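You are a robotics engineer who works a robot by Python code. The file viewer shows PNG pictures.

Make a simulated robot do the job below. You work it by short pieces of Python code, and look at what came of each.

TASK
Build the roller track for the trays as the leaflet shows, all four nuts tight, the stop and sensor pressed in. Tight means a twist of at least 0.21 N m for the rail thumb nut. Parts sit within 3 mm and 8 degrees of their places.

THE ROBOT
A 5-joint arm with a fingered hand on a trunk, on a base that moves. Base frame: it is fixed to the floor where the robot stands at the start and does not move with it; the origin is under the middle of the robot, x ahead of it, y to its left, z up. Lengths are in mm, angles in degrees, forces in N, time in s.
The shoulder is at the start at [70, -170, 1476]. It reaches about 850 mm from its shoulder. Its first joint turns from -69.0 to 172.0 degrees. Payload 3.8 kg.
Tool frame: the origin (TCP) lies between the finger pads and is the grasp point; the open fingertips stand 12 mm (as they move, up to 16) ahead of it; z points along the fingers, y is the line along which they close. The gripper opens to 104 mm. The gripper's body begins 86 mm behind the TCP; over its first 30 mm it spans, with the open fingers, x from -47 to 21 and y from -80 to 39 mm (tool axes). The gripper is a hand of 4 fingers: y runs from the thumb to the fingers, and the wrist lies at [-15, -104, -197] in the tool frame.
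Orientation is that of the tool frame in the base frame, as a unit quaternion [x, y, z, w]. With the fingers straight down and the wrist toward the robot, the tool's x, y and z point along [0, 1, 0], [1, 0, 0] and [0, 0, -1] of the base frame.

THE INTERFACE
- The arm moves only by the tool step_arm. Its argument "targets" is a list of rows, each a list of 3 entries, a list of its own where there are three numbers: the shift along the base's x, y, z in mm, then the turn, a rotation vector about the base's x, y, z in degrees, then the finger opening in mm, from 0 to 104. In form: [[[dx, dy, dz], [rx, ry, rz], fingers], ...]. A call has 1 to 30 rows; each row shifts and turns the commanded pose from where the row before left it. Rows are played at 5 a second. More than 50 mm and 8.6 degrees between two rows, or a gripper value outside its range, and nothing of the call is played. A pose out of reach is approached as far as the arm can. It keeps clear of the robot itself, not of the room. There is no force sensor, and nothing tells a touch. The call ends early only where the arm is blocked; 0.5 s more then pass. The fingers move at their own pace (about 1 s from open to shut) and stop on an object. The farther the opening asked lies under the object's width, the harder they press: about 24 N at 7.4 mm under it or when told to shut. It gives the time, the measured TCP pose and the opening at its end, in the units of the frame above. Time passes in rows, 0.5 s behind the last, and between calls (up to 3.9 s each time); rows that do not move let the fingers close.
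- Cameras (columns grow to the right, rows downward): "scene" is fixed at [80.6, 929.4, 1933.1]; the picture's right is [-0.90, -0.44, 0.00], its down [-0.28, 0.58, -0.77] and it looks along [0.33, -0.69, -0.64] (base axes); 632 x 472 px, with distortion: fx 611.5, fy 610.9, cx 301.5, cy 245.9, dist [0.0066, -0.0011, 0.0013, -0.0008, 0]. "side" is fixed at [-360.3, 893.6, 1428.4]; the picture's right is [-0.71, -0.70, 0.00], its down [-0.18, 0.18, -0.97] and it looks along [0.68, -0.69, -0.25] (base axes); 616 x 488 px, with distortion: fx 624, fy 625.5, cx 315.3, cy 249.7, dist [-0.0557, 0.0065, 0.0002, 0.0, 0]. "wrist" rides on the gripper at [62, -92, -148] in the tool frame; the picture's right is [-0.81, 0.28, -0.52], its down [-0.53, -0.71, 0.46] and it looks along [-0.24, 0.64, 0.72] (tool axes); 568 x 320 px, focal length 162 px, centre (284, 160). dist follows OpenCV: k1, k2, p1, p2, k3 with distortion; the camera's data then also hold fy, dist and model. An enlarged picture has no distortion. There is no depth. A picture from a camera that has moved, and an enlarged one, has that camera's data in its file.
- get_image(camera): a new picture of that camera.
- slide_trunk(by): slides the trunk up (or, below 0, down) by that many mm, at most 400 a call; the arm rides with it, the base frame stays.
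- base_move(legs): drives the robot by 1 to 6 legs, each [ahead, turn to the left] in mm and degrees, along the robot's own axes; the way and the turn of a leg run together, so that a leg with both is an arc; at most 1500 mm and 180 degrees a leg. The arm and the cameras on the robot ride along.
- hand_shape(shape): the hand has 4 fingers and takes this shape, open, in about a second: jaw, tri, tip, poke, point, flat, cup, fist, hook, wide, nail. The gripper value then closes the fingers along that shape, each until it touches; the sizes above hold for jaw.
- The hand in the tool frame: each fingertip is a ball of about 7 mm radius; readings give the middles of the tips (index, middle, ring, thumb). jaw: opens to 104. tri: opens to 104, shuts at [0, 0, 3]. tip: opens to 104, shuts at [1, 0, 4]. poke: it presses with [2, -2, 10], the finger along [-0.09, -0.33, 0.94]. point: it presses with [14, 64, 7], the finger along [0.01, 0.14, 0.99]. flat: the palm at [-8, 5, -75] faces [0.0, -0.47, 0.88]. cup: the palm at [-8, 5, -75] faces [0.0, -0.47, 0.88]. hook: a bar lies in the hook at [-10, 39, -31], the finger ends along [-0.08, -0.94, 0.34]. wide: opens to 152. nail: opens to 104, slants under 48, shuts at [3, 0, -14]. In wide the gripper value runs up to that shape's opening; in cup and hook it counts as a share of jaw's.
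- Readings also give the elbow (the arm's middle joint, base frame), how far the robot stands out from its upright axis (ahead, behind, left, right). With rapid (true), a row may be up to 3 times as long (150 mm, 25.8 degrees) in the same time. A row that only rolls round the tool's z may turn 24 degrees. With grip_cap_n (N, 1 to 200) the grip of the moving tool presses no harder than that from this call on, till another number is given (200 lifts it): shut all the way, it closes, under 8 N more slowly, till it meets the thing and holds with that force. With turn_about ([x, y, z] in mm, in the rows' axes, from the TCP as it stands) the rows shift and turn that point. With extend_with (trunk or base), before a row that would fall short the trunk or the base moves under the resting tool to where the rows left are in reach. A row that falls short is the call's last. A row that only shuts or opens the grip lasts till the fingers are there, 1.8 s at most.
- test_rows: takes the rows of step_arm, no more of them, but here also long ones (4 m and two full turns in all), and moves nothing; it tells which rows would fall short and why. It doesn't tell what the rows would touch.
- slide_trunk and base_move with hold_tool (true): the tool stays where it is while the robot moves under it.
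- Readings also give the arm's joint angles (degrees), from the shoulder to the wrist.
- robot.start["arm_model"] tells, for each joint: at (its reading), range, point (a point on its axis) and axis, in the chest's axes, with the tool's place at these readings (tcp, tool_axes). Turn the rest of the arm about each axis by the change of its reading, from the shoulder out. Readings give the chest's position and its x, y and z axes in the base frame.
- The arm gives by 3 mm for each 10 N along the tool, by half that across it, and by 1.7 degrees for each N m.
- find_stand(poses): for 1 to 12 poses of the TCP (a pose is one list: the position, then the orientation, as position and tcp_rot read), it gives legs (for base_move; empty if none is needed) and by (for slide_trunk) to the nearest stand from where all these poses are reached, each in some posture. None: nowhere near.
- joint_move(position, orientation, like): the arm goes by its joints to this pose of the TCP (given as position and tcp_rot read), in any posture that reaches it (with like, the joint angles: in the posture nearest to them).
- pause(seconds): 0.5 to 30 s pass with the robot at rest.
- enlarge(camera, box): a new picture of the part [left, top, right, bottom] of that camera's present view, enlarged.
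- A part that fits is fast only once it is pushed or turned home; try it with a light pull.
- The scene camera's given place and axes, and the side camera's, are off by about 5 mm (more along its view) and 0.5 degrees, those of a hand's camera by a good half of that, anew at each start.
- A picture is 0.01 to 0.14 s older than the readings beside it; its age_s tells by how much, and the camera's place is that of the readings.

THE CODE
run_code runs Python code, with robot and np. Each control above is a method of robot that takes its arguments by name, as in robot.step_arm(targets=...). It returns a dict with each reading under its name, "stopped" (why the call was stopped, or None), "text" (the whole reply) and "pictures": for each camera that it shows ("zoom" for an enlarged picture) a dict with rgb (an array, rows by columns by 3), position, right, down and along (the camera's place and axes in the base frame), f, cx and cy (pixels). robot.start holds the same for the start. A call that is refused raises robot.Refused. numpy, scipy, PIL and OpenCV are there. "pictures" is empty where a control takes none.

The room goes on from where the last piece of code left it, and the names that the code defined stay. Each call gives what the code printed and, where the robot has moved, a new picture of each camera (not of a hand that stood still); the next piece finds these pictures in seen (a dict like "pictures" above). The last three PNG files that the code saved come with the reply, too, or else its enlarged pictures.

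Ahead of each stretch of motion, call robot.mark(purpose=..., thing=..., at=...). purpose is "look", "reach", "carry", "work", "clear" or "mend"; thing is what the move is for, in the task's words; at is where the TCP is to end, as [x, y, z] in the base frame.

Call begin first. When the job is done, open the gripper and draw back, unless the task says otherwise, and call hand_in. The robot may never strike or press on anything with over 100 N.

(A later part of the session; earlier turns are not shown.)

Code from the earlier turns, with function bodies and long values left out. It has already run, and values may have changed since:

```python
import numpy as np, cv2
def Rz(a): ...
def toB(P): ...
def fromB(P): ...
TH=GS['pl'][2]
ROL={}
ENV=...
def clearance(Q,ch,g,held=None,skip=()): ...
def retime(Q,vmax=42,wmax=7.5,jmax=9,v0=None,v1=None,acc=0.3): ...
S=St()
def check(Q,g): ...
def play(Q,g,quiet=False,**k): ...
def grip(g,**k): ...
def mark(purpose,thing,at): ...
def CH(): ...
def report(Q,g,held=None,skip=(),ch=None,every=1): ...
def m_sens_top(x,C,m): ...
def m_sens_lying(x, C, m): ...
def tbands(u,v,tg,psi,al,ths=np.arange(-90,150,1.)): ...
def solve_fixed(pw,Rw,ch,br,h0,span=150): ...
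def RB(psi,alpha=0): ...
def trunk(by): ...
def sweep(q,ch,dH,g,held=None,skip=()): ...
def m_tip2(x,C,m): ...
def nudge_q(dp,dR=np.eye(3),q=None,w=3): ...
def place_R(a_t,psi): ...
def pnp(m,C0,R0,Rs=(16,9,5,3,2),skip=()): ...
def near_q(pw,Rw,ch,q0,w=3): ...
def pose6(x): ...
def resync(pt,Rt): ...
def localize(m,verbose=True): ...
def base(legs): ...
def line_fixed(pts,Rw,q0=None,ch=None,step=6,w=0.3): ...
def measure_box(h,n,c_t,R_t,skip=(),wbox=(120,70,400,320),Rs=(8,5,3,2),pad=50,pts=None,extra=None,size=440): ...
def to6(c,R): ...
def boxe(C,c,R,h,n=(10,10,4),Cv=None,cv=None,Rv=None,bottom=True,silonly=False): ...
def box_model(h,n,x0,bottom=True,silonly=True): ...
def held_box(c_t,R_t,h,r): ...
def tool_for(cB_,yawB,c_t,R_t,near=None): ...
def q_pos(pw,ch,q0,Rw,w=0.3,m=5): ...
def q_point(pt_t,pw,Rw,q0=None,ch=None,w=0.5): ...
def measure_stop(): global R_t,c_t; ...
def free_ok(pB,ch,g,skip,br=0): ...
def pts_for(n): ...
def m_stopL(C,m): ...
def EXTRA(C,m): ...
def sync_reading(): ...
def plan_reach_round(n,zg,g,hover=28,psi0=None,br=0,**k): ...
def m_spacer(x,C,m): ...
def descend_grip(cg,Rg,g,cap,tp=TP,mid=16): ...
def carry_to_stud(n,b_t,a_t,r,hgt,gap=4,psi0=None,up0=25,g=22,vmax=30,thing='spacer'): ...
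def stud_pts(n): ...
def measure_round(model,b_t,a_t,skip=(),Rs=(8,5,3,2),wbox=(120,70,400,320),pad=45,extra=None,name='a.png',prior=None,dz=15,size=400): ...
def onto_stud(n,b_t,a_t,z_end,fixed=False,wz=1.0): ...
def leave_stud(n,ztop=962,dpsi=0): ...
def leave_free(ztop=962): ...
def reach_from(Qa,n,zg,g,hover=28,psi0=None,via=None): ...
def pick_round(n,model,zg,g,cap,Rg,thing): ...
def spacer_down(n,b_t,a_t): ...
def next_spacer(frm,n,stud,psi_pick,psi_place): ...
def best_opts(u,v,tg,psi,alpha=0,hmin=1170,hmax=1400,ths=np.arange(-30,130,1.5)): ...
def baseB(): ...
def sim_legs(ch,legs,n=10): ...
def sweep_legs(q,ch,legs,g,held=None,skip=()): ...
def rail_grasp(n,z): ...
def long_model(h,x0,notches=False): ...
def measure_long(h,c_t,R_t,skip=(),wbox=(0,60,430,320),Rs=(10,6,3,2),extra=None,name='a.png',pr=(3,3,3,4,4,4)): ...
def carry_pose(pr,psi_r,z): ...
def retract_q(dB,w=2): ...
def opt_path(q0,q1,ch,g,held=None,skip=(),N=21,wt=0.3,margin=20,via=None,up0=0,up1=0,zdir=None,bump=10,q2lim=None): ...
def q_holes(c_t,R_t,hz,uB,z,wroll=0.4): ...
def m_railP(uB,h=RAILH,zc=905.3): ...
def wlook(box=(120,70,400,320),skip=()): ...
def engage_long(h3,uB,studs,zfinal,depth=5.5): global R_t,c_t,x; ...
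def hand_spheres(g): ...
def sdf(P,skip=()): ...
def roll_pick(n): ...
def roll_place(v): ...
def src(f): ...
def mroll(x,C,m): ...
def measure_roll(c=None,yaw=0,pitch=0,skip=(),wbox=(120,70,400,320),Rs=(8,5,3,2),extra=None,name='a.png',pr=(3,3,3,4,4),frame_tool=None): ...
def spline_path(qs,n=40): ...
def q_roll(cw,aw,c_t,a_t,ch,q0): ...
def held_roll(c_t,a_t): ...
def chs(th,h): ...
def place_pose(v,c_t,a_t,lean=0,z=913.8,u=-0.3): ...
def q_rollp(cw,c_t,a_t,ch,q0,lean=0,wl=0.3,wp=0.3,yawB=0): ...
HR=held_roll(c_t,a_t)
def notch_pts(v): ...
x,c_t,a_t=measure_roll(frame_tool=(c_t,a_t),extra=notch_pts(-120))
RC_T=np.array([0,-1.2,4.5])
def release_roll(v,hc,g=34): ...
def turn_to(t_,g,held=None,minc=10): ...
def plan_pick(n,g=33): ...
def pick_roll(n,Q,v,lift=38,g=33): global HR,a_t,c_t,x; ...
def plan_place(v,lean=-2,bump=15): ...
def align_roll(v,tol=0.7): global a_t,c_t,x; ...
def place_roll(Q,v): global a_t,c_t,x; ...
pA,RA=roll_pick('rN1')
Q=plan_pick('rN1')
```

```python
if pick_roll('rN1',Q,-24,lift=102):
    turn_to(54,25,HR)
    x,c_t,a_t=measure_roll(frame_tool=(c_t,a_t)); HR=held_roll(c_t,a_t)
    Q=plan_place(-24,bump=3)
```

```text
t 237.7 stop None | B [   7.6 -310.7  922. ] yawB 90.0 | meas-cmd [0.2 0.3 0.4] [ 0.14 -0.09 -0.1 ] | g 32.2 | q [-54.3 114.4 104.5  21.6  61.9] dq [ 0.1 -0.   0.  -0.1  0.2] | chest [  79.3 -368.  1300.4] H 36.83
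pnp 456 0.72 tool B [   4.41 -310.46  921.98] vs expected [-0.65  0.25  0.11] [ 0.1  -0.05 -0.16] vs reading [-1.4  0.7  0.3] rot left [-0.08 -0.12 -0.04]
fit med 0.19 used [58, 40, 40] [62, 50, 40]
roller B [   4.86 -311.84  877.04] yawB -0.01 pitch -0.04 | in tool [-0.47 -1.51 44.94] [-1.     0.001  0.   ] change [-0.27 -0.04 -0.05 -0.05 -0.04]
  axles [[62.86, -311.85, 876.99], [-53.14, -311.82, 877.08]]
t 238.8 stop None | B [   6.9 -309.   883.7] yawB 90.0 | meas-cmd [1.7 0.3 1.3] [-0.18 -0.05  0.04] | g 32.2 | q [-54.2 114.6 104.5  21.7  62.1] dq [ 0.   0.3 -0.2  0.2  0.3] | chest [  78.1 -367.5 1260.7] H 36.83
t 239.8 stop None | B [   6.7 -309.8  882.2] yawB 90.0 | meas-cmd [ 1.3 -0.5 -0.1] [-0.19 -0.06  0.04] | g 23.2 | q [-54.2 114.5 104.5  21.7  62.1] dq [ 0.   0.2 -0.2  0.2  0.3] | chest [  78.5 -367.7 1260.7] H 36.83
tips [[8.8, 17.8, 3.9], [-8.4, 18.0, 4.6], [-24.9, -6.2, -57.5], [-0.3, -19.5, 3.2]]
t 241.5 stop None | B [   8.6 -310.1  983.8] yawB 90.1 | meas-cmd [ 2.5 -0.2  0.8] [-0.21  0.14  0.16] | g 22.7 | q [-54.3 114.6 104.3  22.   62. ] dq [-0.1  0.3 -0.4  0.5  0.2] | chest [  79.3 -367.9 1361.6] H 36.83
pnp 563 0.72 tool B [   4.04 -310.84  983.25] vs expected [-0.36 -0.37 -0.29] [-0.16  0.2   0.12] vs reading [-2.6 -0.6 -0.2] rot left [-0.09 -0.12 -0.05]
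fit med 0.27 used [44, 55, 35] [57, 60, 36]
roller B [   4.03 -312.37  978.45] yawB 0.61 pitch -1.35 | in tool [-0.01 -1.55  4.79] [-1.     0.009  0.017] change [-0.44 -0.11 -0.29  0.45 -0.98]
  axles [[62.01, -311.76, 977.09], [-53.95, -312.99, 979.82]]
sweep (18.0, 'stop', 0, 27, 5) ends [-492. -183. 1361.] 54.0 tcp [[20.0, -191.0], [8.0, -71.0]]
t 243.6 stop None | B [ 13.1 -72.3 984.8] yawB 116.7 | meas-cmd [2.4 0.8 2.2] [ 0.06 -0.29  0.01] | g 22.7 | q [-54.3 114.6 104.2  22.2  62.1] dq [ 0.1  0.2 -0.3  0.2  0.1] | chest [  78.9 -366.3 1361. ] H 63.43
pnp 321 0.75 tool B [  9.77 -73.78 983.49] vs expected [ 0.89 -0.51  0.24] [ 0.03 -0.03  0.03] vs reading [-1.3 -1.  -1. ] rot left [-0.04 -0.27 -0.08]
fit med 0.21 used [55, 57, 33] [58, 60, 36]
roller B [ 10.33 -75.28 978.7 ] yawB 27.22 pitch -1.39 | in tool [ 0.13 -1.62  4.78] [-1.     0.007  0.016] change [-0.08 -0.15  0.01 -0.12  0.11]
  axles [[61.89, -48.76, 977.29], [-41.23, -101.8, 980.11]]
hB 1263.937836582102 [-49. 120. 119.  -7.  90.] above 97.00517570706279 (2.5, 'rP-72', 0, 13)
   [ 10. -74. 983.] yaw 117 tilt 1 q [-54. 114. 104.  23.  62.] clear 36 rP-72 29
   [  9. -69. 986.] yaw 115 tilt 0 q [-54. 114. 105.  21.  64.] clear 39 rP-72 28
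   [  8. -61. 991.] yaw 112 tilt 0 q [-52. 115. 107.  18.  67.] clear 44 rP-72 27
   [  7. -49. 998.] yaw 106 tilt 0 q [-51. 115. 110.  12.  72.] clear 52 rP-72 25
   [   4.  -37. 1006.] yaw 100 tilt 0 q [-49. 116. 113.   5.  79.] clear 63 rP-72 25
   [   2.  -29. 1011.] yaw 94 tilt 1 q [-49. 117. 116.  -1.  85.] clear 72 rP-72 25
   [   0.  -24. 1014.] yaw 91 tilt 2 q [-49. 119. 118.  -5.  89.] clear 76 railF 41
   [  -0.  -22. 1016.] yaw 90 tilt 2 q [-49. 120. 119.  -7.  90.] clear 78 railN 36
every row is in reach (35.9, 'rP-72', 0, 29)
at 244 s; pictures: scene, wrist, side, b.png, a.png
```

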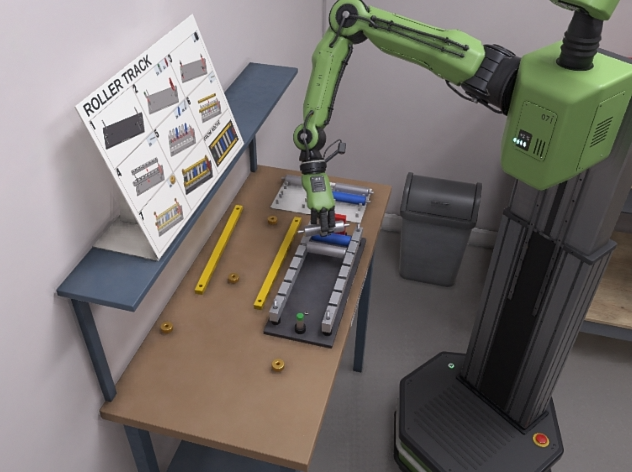

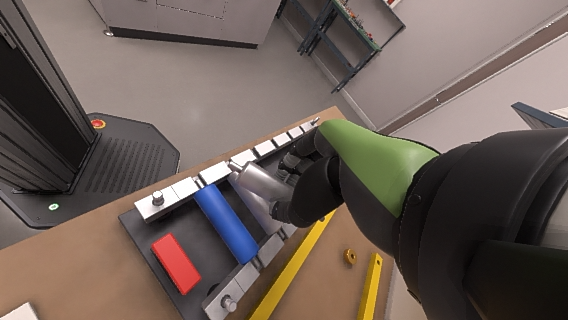

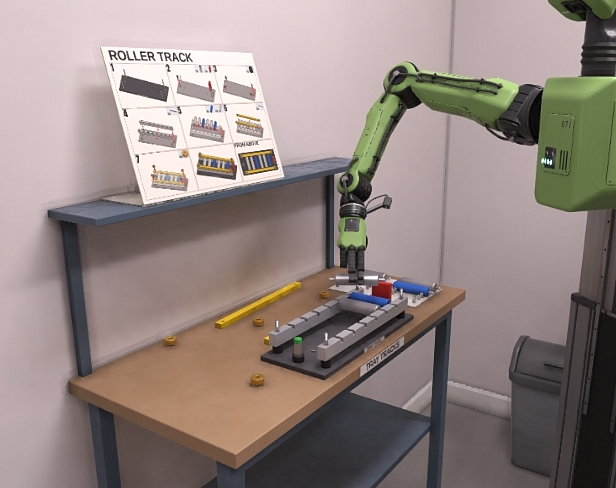

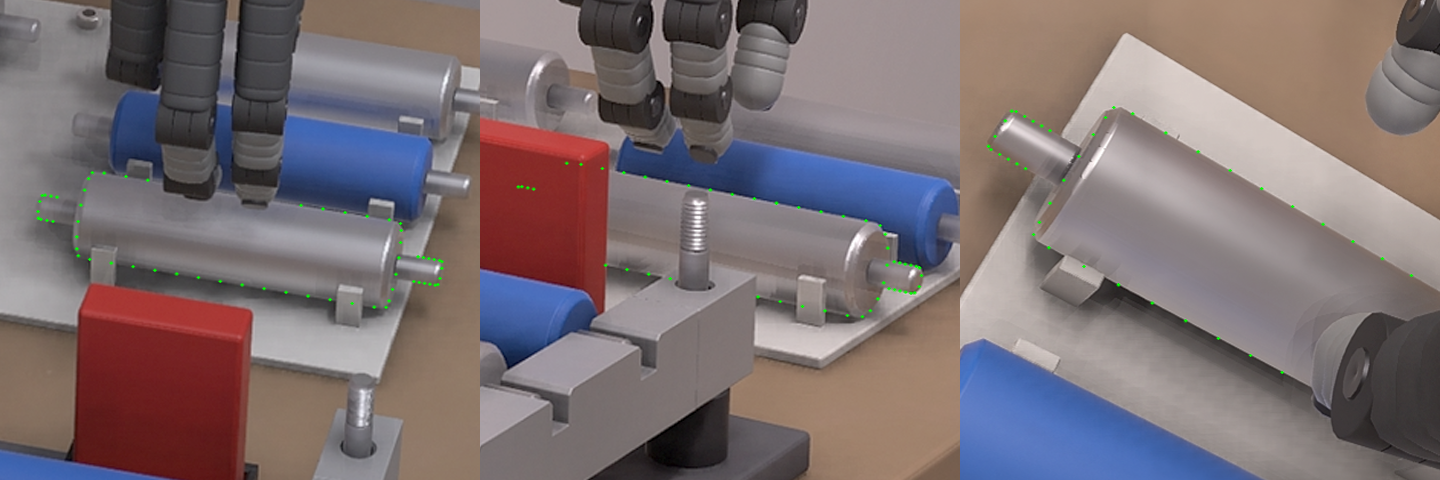

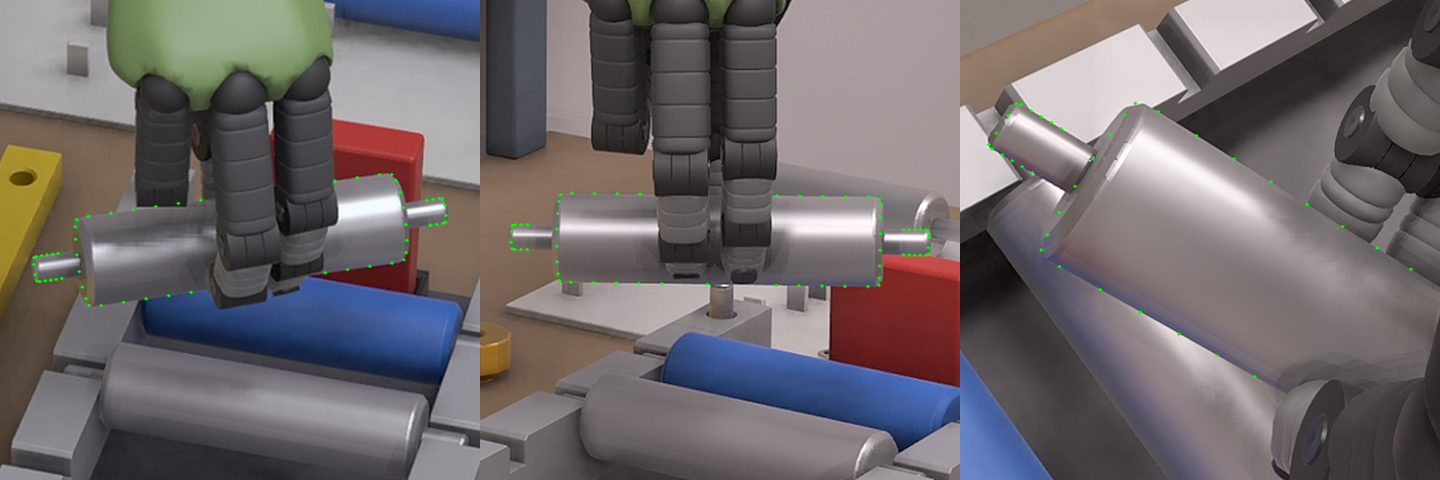

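```python
place_roll(Q,-24)
```

```text
t 246.1 stop None | B [   3.6  -22.2 1015.4] yawB 89.6 | meas-cmd [ 2.  -0.1 -0.2] [-0.22 -0.46  0.01] | g 22.7 | q [-48.9 120.4 118.6  -6.8  90.7] dq [-0.2  0.7 -0.2 -0.2  0.3] | chest [  79.  -366.7 1361.1] H 63.43
pnp 332 0.85 tool B [   0.57  -23.2  1014.7 ] vs expected [ 0.8 -0.9 -0.9] [-0.22 -0.38  0.09] vs reading [-1.1 -0.5 -0.4] rot left [-0.07 -0.02 -0.02]
fit med 0.2 used [52, 51, 31] [57, 57, 36]
roller B [   0.75  -25.13 1010.15] yawB 0.21 pitch 0.06 | in tool [-0.09 -1.76  4.63] [-1.     0.009  0.02 ] change [ 0.24 -0.09  0.16  0.11 -0.27]
  axles [[58.75, -24.92, 1010.21], [-57.25, -25.34, 1010.09]]
nudge [-0.32  1.27  0.14 -0.39  1.26] [ 0.03 -0.15  0.15 -0.01  0.03 -0.72]
t 246.9 stop None | B [   0.8  -20.3 1016.2] yawB 89.0 | meas-cmd [-0.4  0.5  1.5] [-0.04  0.27 -0.47] | g 22.7 | q [-49.1 121.5 118.6  -7.   92.3] dq [ 0.1  0.3 -0.3  0.3  0.8] | chest [  78.7 -366.1 1361. ] H 63.43
pnp 337 0.83 tool B [  -0.73  -21.23 1015.55] vs expected [-0.26  0.93  0.73] [-0.06  0.3  -0.31] vs reading [ 0.4 -0.2 -0.3] rot left [-0.16 -0.06 -0.04]
fit med 0.19 used [52, 52, 31] [57, 57, 36]
roller B [  -0.56  -23.17 1010.97] yawB -0.28 pitch -0.28 | in tool [-0.13 -1.71  4.67] [-1.     0.009  0.02 ] change [ 0.03  0.05 -0.04  0.    0.03]
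  axles [[57.44, -23.45, 1010.69], [-58.56, -22.89, 1011.26]]
t 248.5 stop None | B [  1.1 -20.7 920. ] yawB 89.1 | meas-cmd [ 0.1  1.  -1.1] [-0.18 -0.2  -0.07] | g 22.7 | q [-49.1 121.6 118.7  -7.1  92.3] dq [-0.1  0.6 -0.1 -0.1  0.5] | chest [  78.7 -367.6 1266.6] H 63.43
pnp 250 0.8 tool B [ -1.01 -21.57 918.99] vs expected [-0.28 -0.34  0.41] [-0.16 -0.07  0.02] vs reading [-0.2 -0.2 -0.7] rot left [0.52 0.17 0.12]
fit med 0.23 used [35, 32, 27] [38, 33, 27]
roller B [ -1.01 -23.72 914.35] yawB 0.16 pitch -0.33 | in tool [ 0.04 -1.87  4.77] [-1.     0.019  0.022] change [-0.14 -0.19 -0.09  0.54 -0.17]
  axles [[56.99, -23.56, 914.01], [-59.0, -23.88, 914.68]]
at 248 s; pictures: scene, wrist, side, b.png, a.png
```

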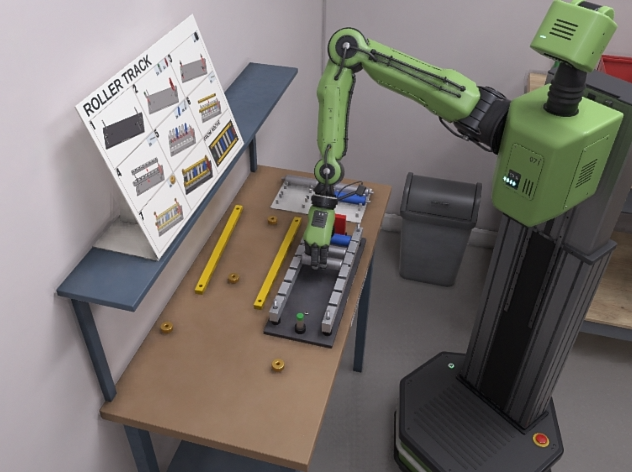

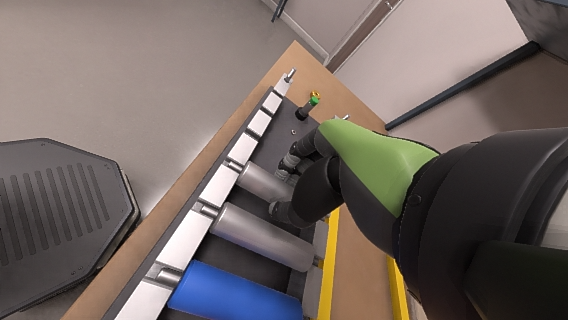

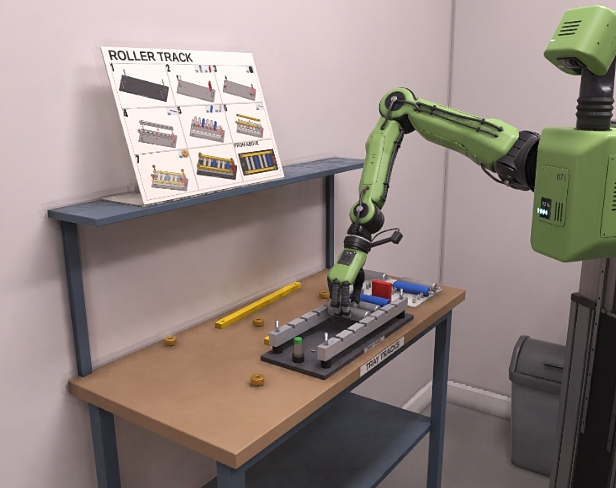

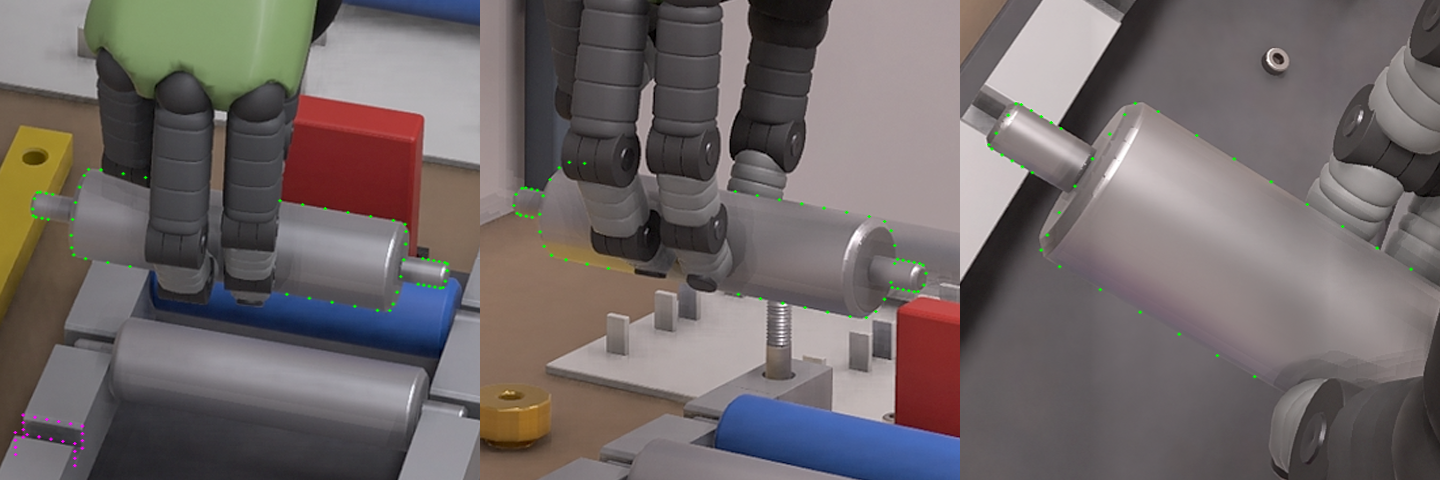

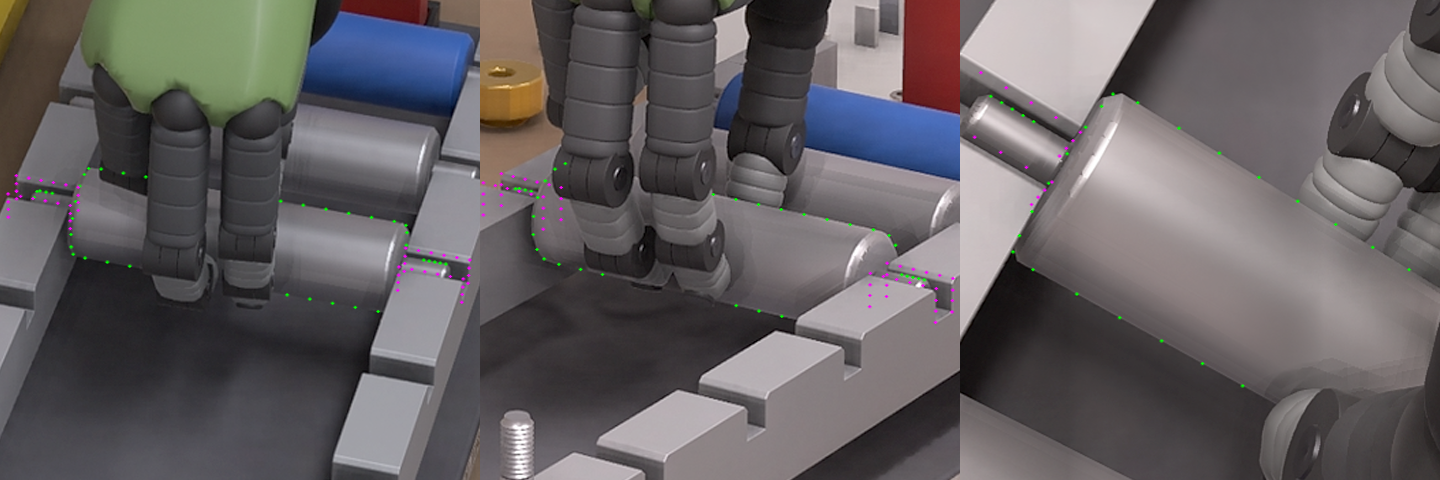

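```python
def align_roll(v,tol=1.3):
    global x,c_t,a_t
    cB=toB(x[:3]); ev=cB[1]-v; eu=cB[0]+0.3; ey=x[3]-TH-0.25
    if abs(ev)+abs(ey)<tol and abs(eu)<1.0 and abs(x[4])<1.5: return
    Rb=Rz(-TH)@S.Rn; lean=np.degrees(np.arctan2(Rb[1,2],-Rb[2,2]))
    q,r=q_rollp(fromB([-0.3,v,x[2]]),c_t,a_t,CH(),S.q,lean=lean,wl=1.0,wp=1.0,yawB=0.25); print('nudge',(q-S.q).round(2),r.round(2))
    if np.hypot(ev,eu)<3: q=S.q+(q-S.q)*0.7
    play(np.array([S.q,(S.q+q)/2,q]),0)
    x,c_t,a_t=measure_roll(frame_tool=(c_t,a_t),extra=notch_pts(v))
release_roll(-24,1330,g=33)
pA,RA=roll_pick('rN2'); mark('reach','roller',pA)
turn_to(27,33)
xx,_,_=measure_roll(fromB([0,-24,914]),TH,skip=('rP-24',)); print(baseB(),CH()[0])
Q=plan_pick('rN2')
```

```text
t 249.8 stop None | B [  1.7 -21.1 919.7] yawB 89.1 | meas-cmd [0.6 1.3 2.5] [0.5  0.04 0.02] | g 32.0 | q [-49.  121.7 118.7  -7.   92.4] dq [ 0.5 -0.3 -0.1  0.3 -0.2] | chest [  79.  -368.1 1263.7] H 63.43
tips [[9.1, 22.7, 3.9], [-9.9, 22.5, 4.4], [-25.4, -7.6, -57.0], [-0.2, -25.2, 2.7]]
t 251.1 stop None | B [  1.5 -21.  985.1] yawB 89.0 | meas-cmd [0.1 1.6 2.8] [ 0.49  0.13 -0.11] | g 32.0 | q [-49.1 121.7 118.7  -7.   92.5] dq [ 0.4 -0.3 -0.1  0.3 -0.1] | chest [  79.3 -368.4 1329. ] H 63.43
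sweep (24.2, 'stop', 0, 0, 7) ends [-493. -181. 1330.] 27.0 tcp [[23.0, -139.0], [19.0, -258.0]]
t 253.0 stop None | B [  22.3 -254.9  984.3] yawB 62.7 | meas-cmd [0.6 0.5 1.9] [ 0.48 -0.19 -0.12] | g 32.0 | q [-49.  121.5 118.8  -7.1  92.3] dq [ 0.5 -0.5  0.   0.2 -0.3] | chest [  79.5 -366.5 1329. ] H 37.12
pnp 532 0.77 tool B [  19.38 -255.81  983.47] vs expected [-0.47  0.09 -0.06] [ 0.56 -0.17 -0.02] vs reading [-1.  -0.4 -0.5] rot left [-0.11  0.02 -0.02]
fit med 0.18 used [43, 34, 45] [50, 35, 45]
roller B [ -0.59 -23.91 913.56] yawB -0.02 pitch -0.01 | in tool [124.74 200.29  58.19] [-0.89   0.456 -0.007] change [-0.6  -0.01 -0.44 -0.02 -0.01]
  axles [[57.41, -23.92, 913.56], [-58.59, -23.89, 913.57]]
(array([-491.69464966, -181.38494757]), np.float64(27.208783646832217)) [  77.74717137 -367.687249   1328.88208732]
hA 1290.5301307233299 [-59. 109.  97.  27.  55.] above 38.351956594861804
   [  19. -256.  983.] yaw 63 tilt 3 q [-49. 121. 119.  -7.  92.] clear 47 stop 0
   [  20. -259.  982.] yaw 64 tilt 2 q [-49. 120. 118.  -5.  90.] clear 49 stop 1
   [  22. -266.  978.] yaw 68 tilt 2 q [-49. 118. 115.  -0.  85.] clear 52 stop 1
   [  22. -281.  969.] yaw 73 tilt 0 q [-50. 115. 111.   7.  78.] clear 59 stop 1
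   [  19. -305.  954.] yaw 80 tilt 0 q [-52. 112. 106.  16.  69.] clear 59 rN2 12
   [  13. -331.  937.] yaw 86 tilt 0 q [-55. 110. 101.  22.  62.] clear 36 rN2 12
   [   8. -350.  925.] yaw 89 tilt 0 q [-57. 109.  98.  26.  57.] clear 26 rN2 12
   [   5. -358.  920.] yaw 90 tilt 0 q [-59. 109.  97.  27.  55.] clear 24 rN2 12
every row is in reach (24.3, 'rN2', 7, 12)
at 253 s; pictures: scene, wrist, side, a.png
```

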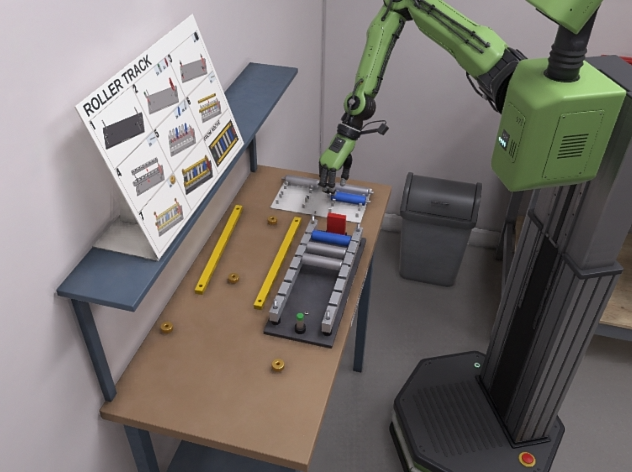

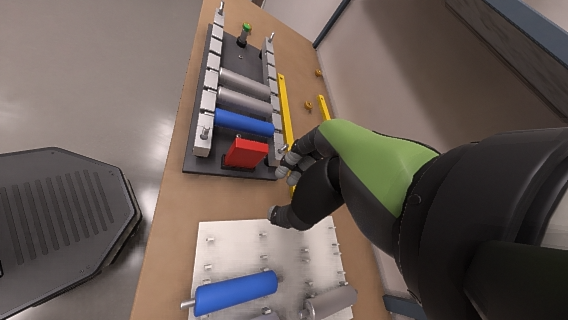

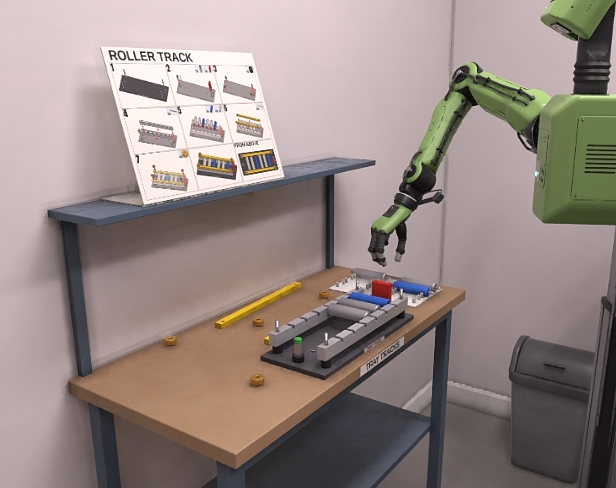

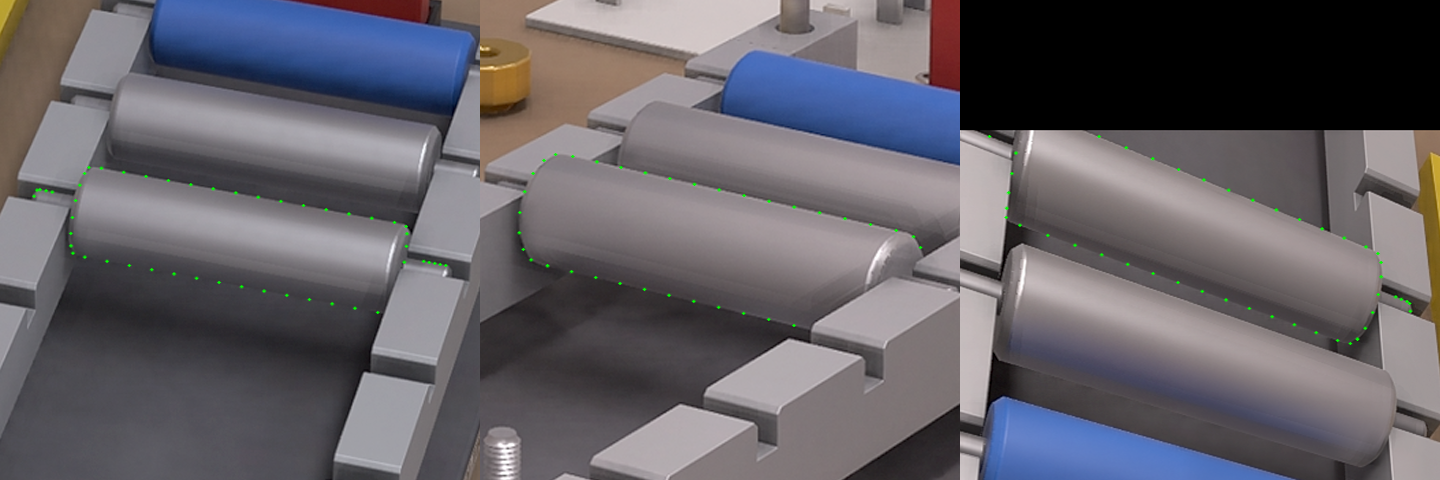

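```python
if pick_roll('rN2',Q,24,lift=102):
    turn_to(64,25,HR)
    x,c_t,a_t=measure_roll(frame_tool=(c_t,a_t)); HR=held_roll(c_t,a_t)
    Q=plan_place(24,bump=3)
```

```text
t 254.8 stop None | B [   8.3 -358.6  921.5] yawB 90.1 | meas-cmd [ 2.1 -0.  -0.2] [-0.09 -0.34 -0.1 ] | g 32.0 | q [-58.4 108.9  97.1  27.1  55.1] dq [ 0.1 -0.  -0.2 -0.1 -0.1] | chest [  79.  -367.8 1330.7] H 37.16
pnp 457 0.73 tool B [   4.6  -359.2   920.72] vs expected [-0.27 -0.76  0.75] [ 0.05 -0.18  0.05] vs reading [-1.8 -0.2 -0.5] rot left [0.09 0.11 0.04]
fit med 0.22 used [57, 58, 38] [62, 68, 40]
roller B [   4.83 -360.01  877.11] yawB -0.14 pitch 0.01 | in tool [ 0.   -0.72 43.61] [-1.    -0.005  0.005] change [-0.05 -0.43  0.05 -0.28  0.01]
  axles [[62.83, -360.15, 877.12], [-53.17, -359.86, 877.1]]
t 255.9 stop None | B [   7.7 -357.6  880.8] yawB 90.1 | meas-cmd [ 2.7  1.2 -1.5] [-0.15  0.07 -0.07] | g 32.0 | q [-58.4 109.1  97.2  27.   55.3] dq [ 0.1  0.3 -0.2  0.2  0.3] | chest [  77.4 -367.8 1291.8] H 37.16
t 257.7 stop None | B [   7.7 -358.9  882.1] yawB 90.1 | meas-cmd [2.8 0.1 0. ] [-0.17  0.05 -0.07] | g 22.6 | q [-58.4 109.   97.2  27.   55.3] dq [ 0.1  0.2 -0.2  0.2  0.3] | chest [  77.8 -368.1 1291.8] H 37.16
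tips [[9.1, 18.1, 3.7], [-8.6, 18.1, 4.0], [-25.3, -5.5, -65.0], [-0.4, -20.0, 3.0]]
t 259.5 stop None | B [   7.6 -359.4  982.2] yawB 90.2 | meas-cmd [ 2.  -0.2  0.4] [0.03 0.28 0.05] | g 22.6 | q [-58.4 109.   97.   27.6  55.3] dq [ 0.1  0.2 -0.4  0.8  0.3] | chest [  78.6 -368.4 1391.7] H 37.16
pnp 528 0.74 tool B [   4.37 -359.3   982.29] vs expected [-0.24 -0.1  -1.32] [0.13 0.41 0.08] vs reading [-1.5  0.6  0.4] rot left [0.16 0.21 0.07]
fit med 0.39 used [45, 58, 36] [57, 60, 36]
roller B [   4.44 -360.78  978.58] yawB -0.13 pitch -1.21 | in tool [-0.06 -1.47  3.72] [-1.    -0.005  0.023] change [ 0.19 -0.73  0.79  0.01 -1.02]
  axles [[62.42, -360.91, 977.35], [-53.55, -360.65, 979.81]]
sweep (18.4, 'stop', 0, 26, 5) ends [-493. -183. 1391.] 64.0 tcp [[35.0, -194.0], [11.0, -27.0]]
t 262.0 stop None | B [ 16.6 -27.4 982.9] yawB 126.8 | meas-cmd [2.2 0.  0.8] [0.12 0.17 0.07] | g 22.5 | q [-58.4 109.   96.9  27.8  55.3] dq [ 0.1  0.  -0.4  0.8  0.1] | chest [  79.5 -367.1 1391.2] H 73.70
pnp 232 0.77 tool B [ 12.17 -27.28 982.77] vs expected [-0.53  0.39  0.48] [0.02 0.28 0.12] vs reading [-2.6  0.4  0.2] rot left [0.   0.05 0.01]
fit med 0.35 used [52, 58, 35] [57, 60, 36]
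roller B [ 12.93 -28.39 979.01] yawB 36.61 pitch -1.26 | in tool [ 0.05 -1.35  3.75] [-1.    -0.003  0.021] change [-0.17 -0.   -0.04  0.09  0.1 ]
  axles [[59.48, 6.19, 977.74], [-33.61, -62.97, 980.29]]
hB 1303.692287144591 [-52. 110. 115. -10.  88.] above 87.16557421348739 (1.8, 'rP-24', 0, 13)
   [ 12. -27. 983.] yaw 127 tilt 0 q [-58. 109.  97.  27.  55.] clear 36 rP-24 29
   [ 12. -23. 984.] yaw 125 tilt 0 q [-58. 109.  98.  26.  57.] clear 38 rP-24 28
   [ 10. -15. 987.] yaw 121 tilt 0 q [-57. 108. 100.  23.  60.] clear 41 rP-24 27
   [  8.  -5. 992.] yaw 115 tilt 0 q [-55. 108. 103.  17.  65.] clear 46 rP-24 25
   [  5.   7. 996.] yaw 108 tilt 0 q [-53. 108. 106.  11.  71.] clear 53 rP-24 25
   [   3.   16. 1000.] yaw 101 tilt 1 q [-52. 108. 109.   3.  78.] clear 61 rP-24 25
   [   1.   22. 1003.] yaw 96 tilt 1 q [-52. 109. 112.  -3.  83.] clear 65 railF 41
   [   0.   24. 1004.] yaw 92 tilt 2 q [-52. 110. 114.  -8.  86.] clear 67 railF 41
   [  -0.   25. 1005.] yaw 90 tilt 2 q [-52. 110. 115. -10.  88.] clear 68 railN 36
every row is in reach (36.3, 'rP-24', 0, 29)
at 262 s; pictures: scene, wrist, side, b.png, a.png
```

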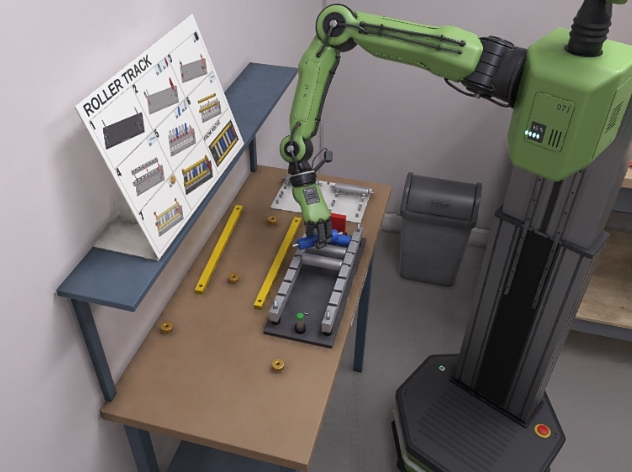

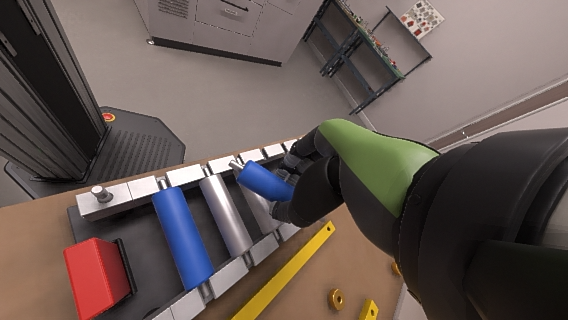

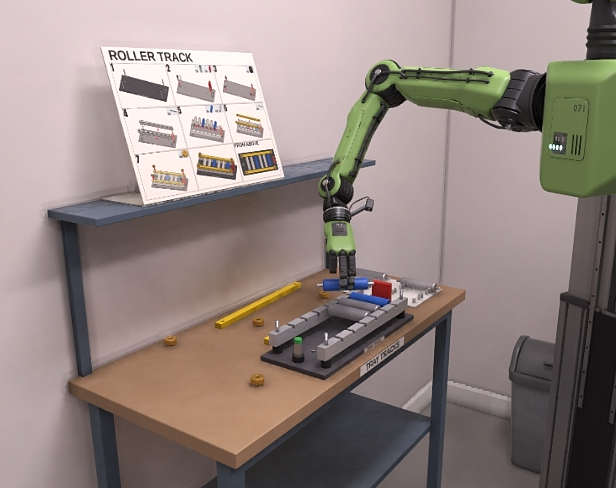

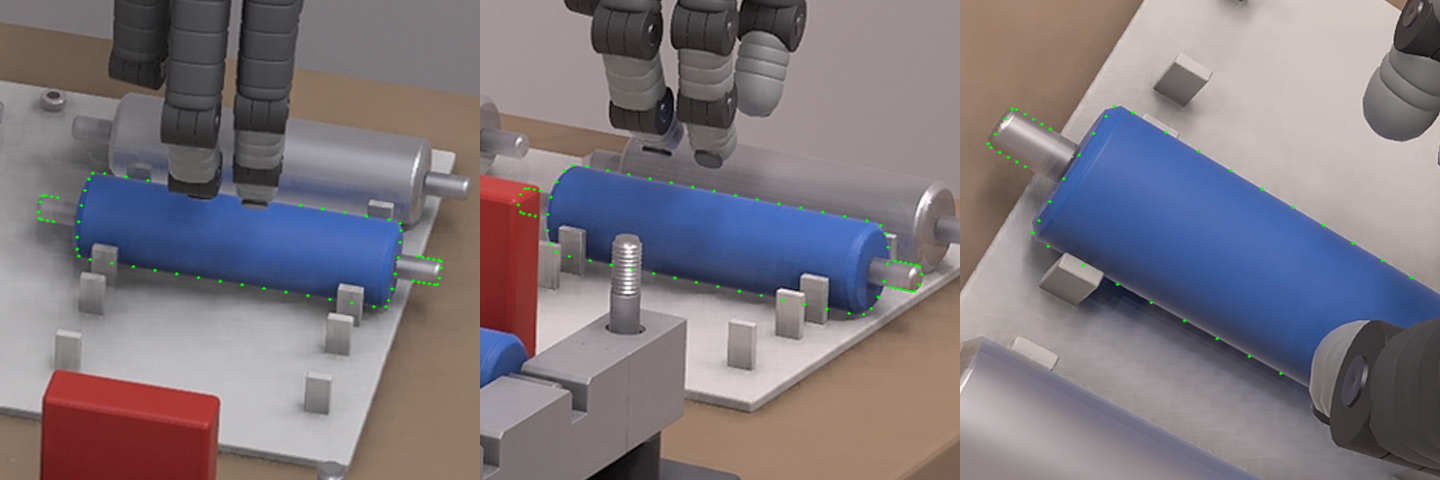

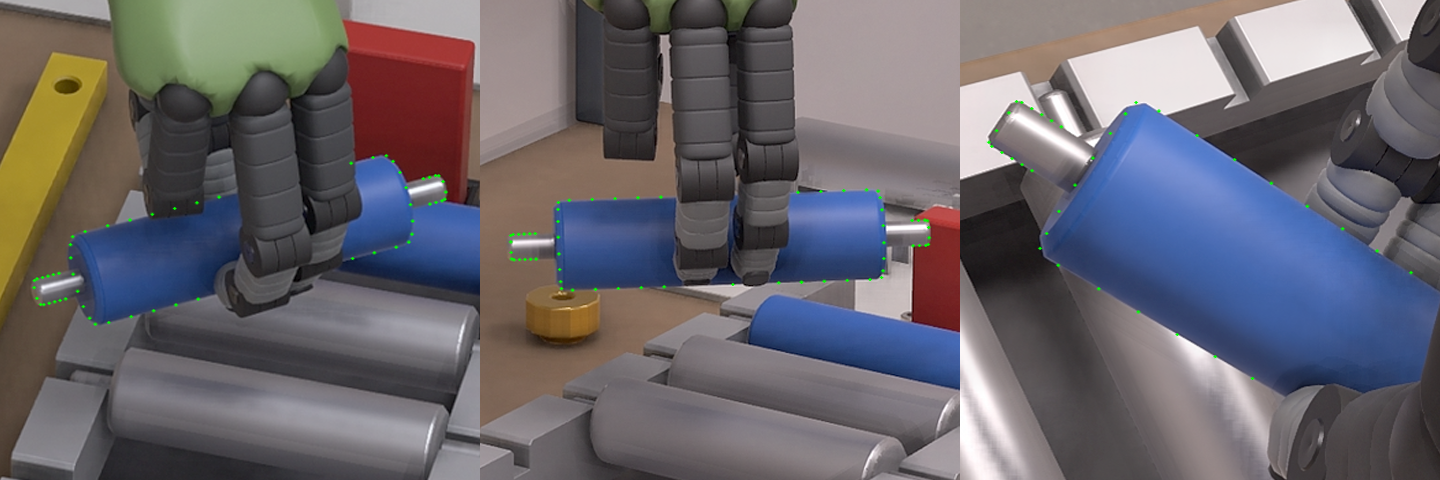

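```python
def plan_place(v,lean=-2,bump=3,bias=(0,0)):
    pB,RBw=place_pose(v+bias[1],c_t,a_t,lean,u=-0.3+bias[0]); hB,qB=solve_fixed(pB,RBw,CH(),1,1220); print('hB',hB,qB.round(),'above',CH()[0][2]-hB, clearance(qB[None],(np.array([*CH()[0][:2],hB]),CH()[1]),33))
    Q=retime(opt_path2(S.q,qB,CH(),25,held=HR,margin=22,N=25,bump=bump),vmax=38); report(Q,25,HR,every=2); print(check(Q,0),clearance(Q,CH(),25,HR)); return Q
Q=plan_place(24,bias=(-0.5,0.5)); assert clearance(Q,CH(),25,HR)[0]>15
place_roll(Q,24)
```

```text
hB 1303.2279981273016 [-52. 110. 115. -10.  88.] above 87.62986323077689 (2.6, 'rP-24', 0, 13)
   [ 12. -27. 983.] yaw 127 tilt 0 q [-58. 109.  97.  27.  55.] clear 36 rP-24 29
   [ 10. -15. 988.] yaw 121 tilt 0 q [-57. 108. 100.  23.  60.] clear 42 rP-24 27
   [  5.   7. 997.] yaw 108 tilt 0 q [-53. 108. 106.  11.  71.] clear 53 rP-24 25
   [   1.   22. 1003.] yaw 96 tilt 1 q [-52. 109. 112.  -3.  83.] clear 66 railF 41
   [  -1.   26. 1005.] yaw 90 tilt 2 q [-52. 110. 115. -10.  88.] clear 68 railN 36
every row is in reach (36.3, 'rP-24', 0, 29)
t 264.1 stop None | B [   3.    27.2 1006.4] yawB 90.0 | meas-cmd [1.8 1.4 0.9] [ 0.3  -0.11 -0.12] | g 22.0 | q [-52.2 110.  114.5  -9.8  87.8] dq [ 0.1 -0.2 -0.3  0.1 -0.3] | chest [  79.6 -367.5 1391.3] H 73.69
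pnp 322 0.85 tool B [  -0.2    25.42 1005.39] vs expected [ 0.63 -0.49  0.18] [ 0.26 -0.1  -0.01] vs reading [-1.1 -1.3 -0.7] rot left [0.03 0.   0.  ]
fit med 0.29 used [53, 53, 35] [57, 56, 36]
roller B [   0.64   24.08 1001.6 ] yawB 1.47 pitch 0.2 | in tool [-0.75 -1.22  3.85] [-1.     0.023  0.019] change [ 0.77  0.26 -0.08  1.49  0.07]
  axles [[58.62, 25.57, 1001.81], [-57.34, 22.59, 1001.4]]
nudge [ 0.   -0.11  0.46 -1.    1.01] [-0.    0.01 -0.02 -0.    0.    0.01]
t 264.8 stop None | B [   1.4   27.6 1006.9] yawB 89.4 | meas-cmd [0.3 1.7 1.4] [-0.18  0.27  0.04] | g 22.0 | q [-52.2 110.2 114.6  -9.9  88.9] dq [-0.   0.4 -0.5  0.8  0.5] | chest [  79.6 -367.5 1391.2] H 73.69
pnp 319 0.84 tool B [  -0.77   26.26 1005.17] vs expected [ 0.06  0.87 -0.22] [0.01 0.17 0.24] vs reading [-0.2 -0.7 -1.4] rot left [0.19 0.01 0.01]
fit med 0.24 used [51, 54, 34] [57, 57, 36]
roller B [  -0.12   24.88 1001.41] yawB 0.42 pitch -0.09 | in tool [-0.59 -1.24  3.81] [-1.     0.015  0.019] change [-0.15 -0.04  0.04 -0.42  0.04]
  axles [[57.87, 25.31, 1001.32], [-58.12, 24.45, 1001.5]]
t 266.4 stop None | B [  0.9  27.2 917.9] yawB 89.5 | meas-cmd [ 1.   1.5 -0.2] [-0.01  0.12 -0.06] | g 21.8 | q [-52.2 110.2 114.6  -9.9  88.9] dq [ 0.   0.1 -0.3  0.3  0.2] | chest [  78.3 -368.3 1303.4] H 73.68
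pnp 240 0.8 tool B [ -0.83  26.52 917.77] vs expected [-0.05  0.27  0.01] [0.15 0.13 0.01] vs reading [0.1 0.  0.2] rot left [0.25 0.02 0.02]
fit med 0.21 used [35, 27, 25] [37, 29, 25]
roller B [ -0.21  24.27 913.84] yawB 0.09 pitch 0.28 | in tool [-0.57 -2.1   4.02] [-1.     0.009  0.01 ] change [ 0.13 -0.86 -0.18 -0.32  0.49]
  axles [[57.79, 24.37, 914.12], [-58.21, 24.18, 913.55]]
at 266 s; pictures: scene, wrist, side, b.png, a.png
```

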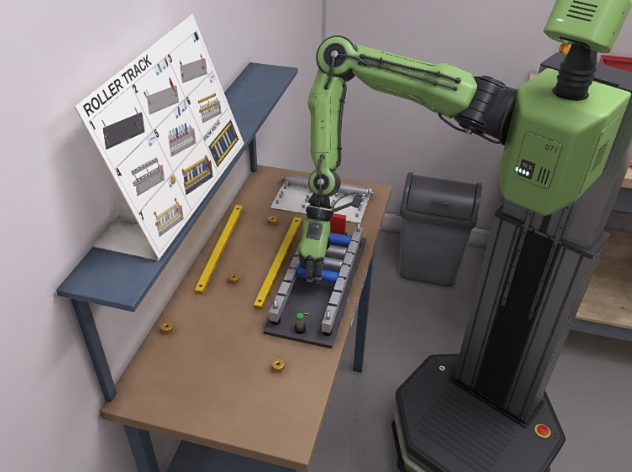

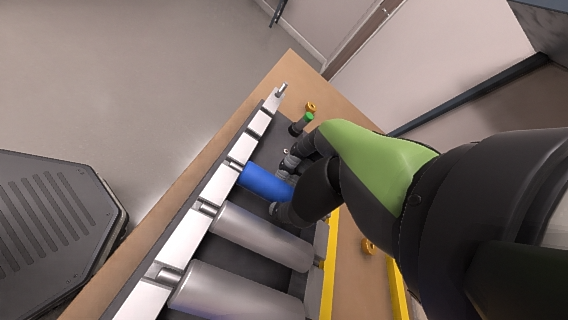

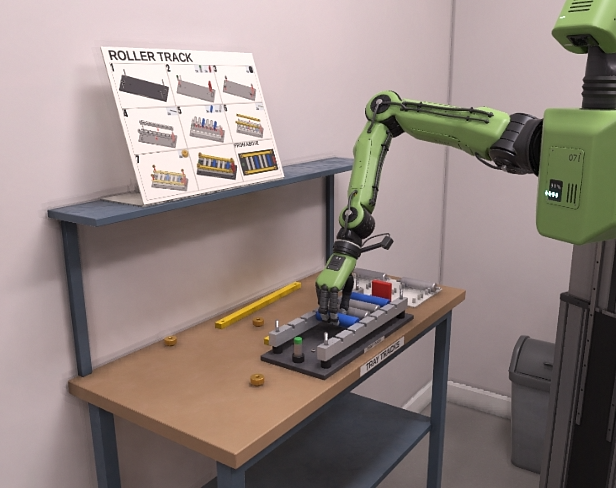

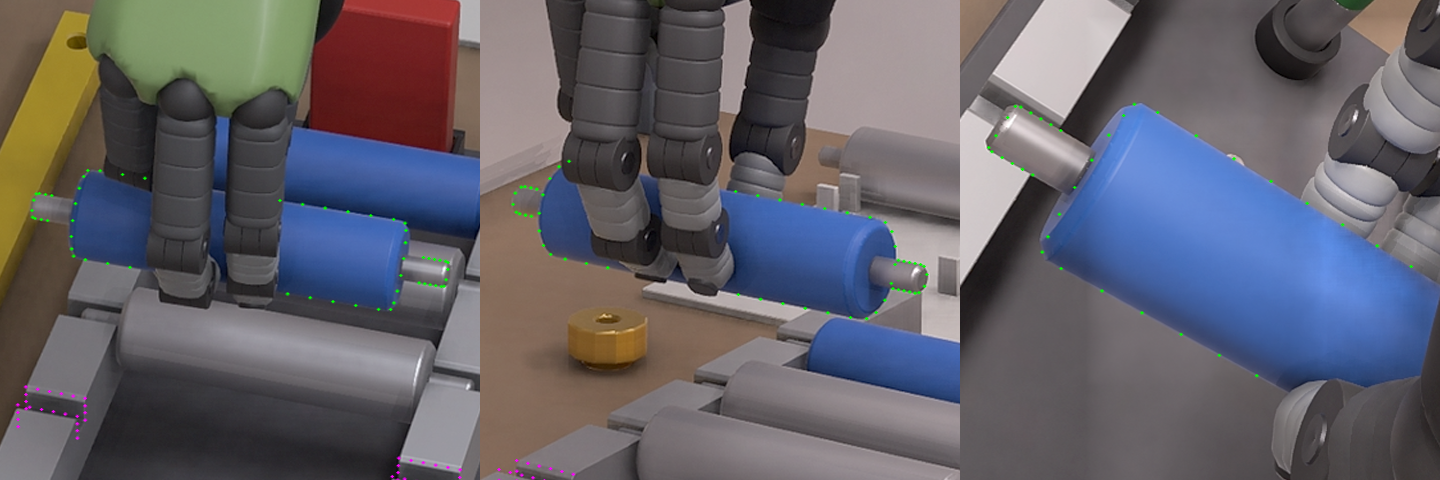

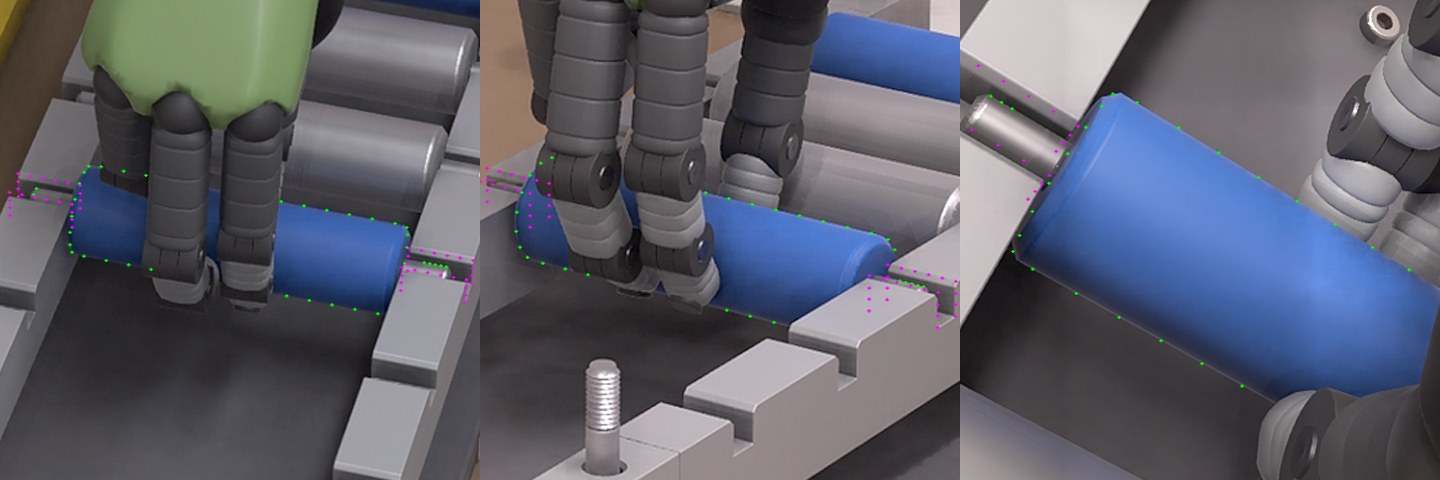

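```python
release_roll(24,1362,g=33)
pA,RA=roll_pick('rN3'); mark('reach','roller',pA)
turn_to(25,33)
xx,_,_=measure_roll(fromB([0,24,914]),TH,skip=('rP24',),wbox=(120,30,400,320)); print(baseB(),CH()[0])
Q=plan_pick('rN3')
```

```text
t 267.7 stop None | B [  0.6  27.3 917.9] yawB 89.5 | meas-cmd [-0.4  0.4 -0.7] [ 0.1   0.01 -0.08] | g 33.0 | q [-52.2 110.2 114.6 -10.   88.9] dq [ 0.1 -0.3  0.1 -0.2 -0.1] | chest [  78.4 -368.3 1303.4] H 73.70
tips [[7.6, 23.0, 4.3], [-7.5, 24.1, 3.6], [-25.7, -7.5, -58.2], [0.0, -24.1, 2.9]]
t 269.0 stop None | B [  1.9  25.7 977.8] yawB 89.5 | meas-cmd [ 0.6 -0.6 -1.2] [ 0.1  -0.   -0.07] | g 33.0 | q [-52.3 110.2 114.5  -9.9  88.9] dq [-0.  -0.3 -0.  -0.1 -0.1] | chest [  78.9 -368.6 1363.9] H 73.69
sweep (20.2, 'FR', 0, 6, 5) ends [-493. -182. 1362.] 25.0 tcp [[41.0, -149.0], [21.0, -328.0]]
t 271.4 stop None | B [  22.3 -331.1  977.1] yawB 49.8 | meas-cmd [-0.4  0.1 -1.9] [ 0.12 -0.06 -0.58] | g 33.0 | q [-52.3 110.3 114.7 -10.3  89.3] dq [-0.  -0.2  0.2 -0.5  0.3] | chest [  78.7 -368.4 1363.8] H 34.52
pnp 610 0.84 tool B [  20.4  -331.6   977.43] vs expected [-0.45  0.35  0.14] [ 0.07 -0.02 -0.62] vs reading [-0.   0.2  0.6] rot left [ 0.23 -0.17  0.02]
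fit med 0.32 used [50, 35, 11] [50, 35, 11]
roller B [ -0.29  24.31 913.52] yawB 0.31 pitch 0.08 | in tool [246.53 260.54  50.25] [-0.76   0.65  -0.016] change [-0.34  0.25 -0.48  0.31  0.08]
  axles [[57.71, 24.62, 913.61], [-58.29, 23.99, 913.43]]
(array([-492.40341668, -182.47384182]), np.float64(24.6068383463182)) [  77.23647067 -368.88191471 1362.83409839]
hA 1290.8331317036636 [-60. 109.  91.  34.  52.] above 72.00096668782157
   [  20. -332.  977.] yaw 50 tilt 2 q [-52. 111. 115. -10.  90.] clear 93 rN3 12
   [  21. -332.  978.] yaw 51 tilt 2 q [-52. 110. 114.  -8.  88.] clear 92 rN3 12
   [  23. -334.  979.] yaw 55 tilt 2 q [-52. 110. 112.  -4.  86.] clear 92 rN3 12
   [  25. -339.  979.] yaw 60 tilt 1 q [-52. 109. 109.   2.  81.] clear 89 rN3 12
   [  26. -347.  978.] yaw 66 tilt 0 q [-52. 109. 105.  10.  75.] clear 84 rN3 12
   [  23. -360.  974.] yaw 73 tilt 0 q [-53. 109. 102.  17.  69.] clear 76 rN3 12
   [  18. -375.  968.] yaw 80 tilt 0 q [-55. 109.  98.  24.  63.] clear 67 rN3 12
   [  12. -390.  961.] yaw 85 tilt 0 q [-57. 109.  95.  29.  58.] clear 60 rN3 12
   [   8. -401.  956.] yaw 88 tilt 0 q [-59. 109.  92.  32.  54.] clear 56 rN3 12
   [   5. -407.  954.] yaw 90 tilt 0 q [-60. 109.  91.  34.  52.] clear 55 rN3 0
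every row is in reach (55.2, 'rN3', 9, 0)
at 271 s; pictures: scene, wrist, side, a.png
```

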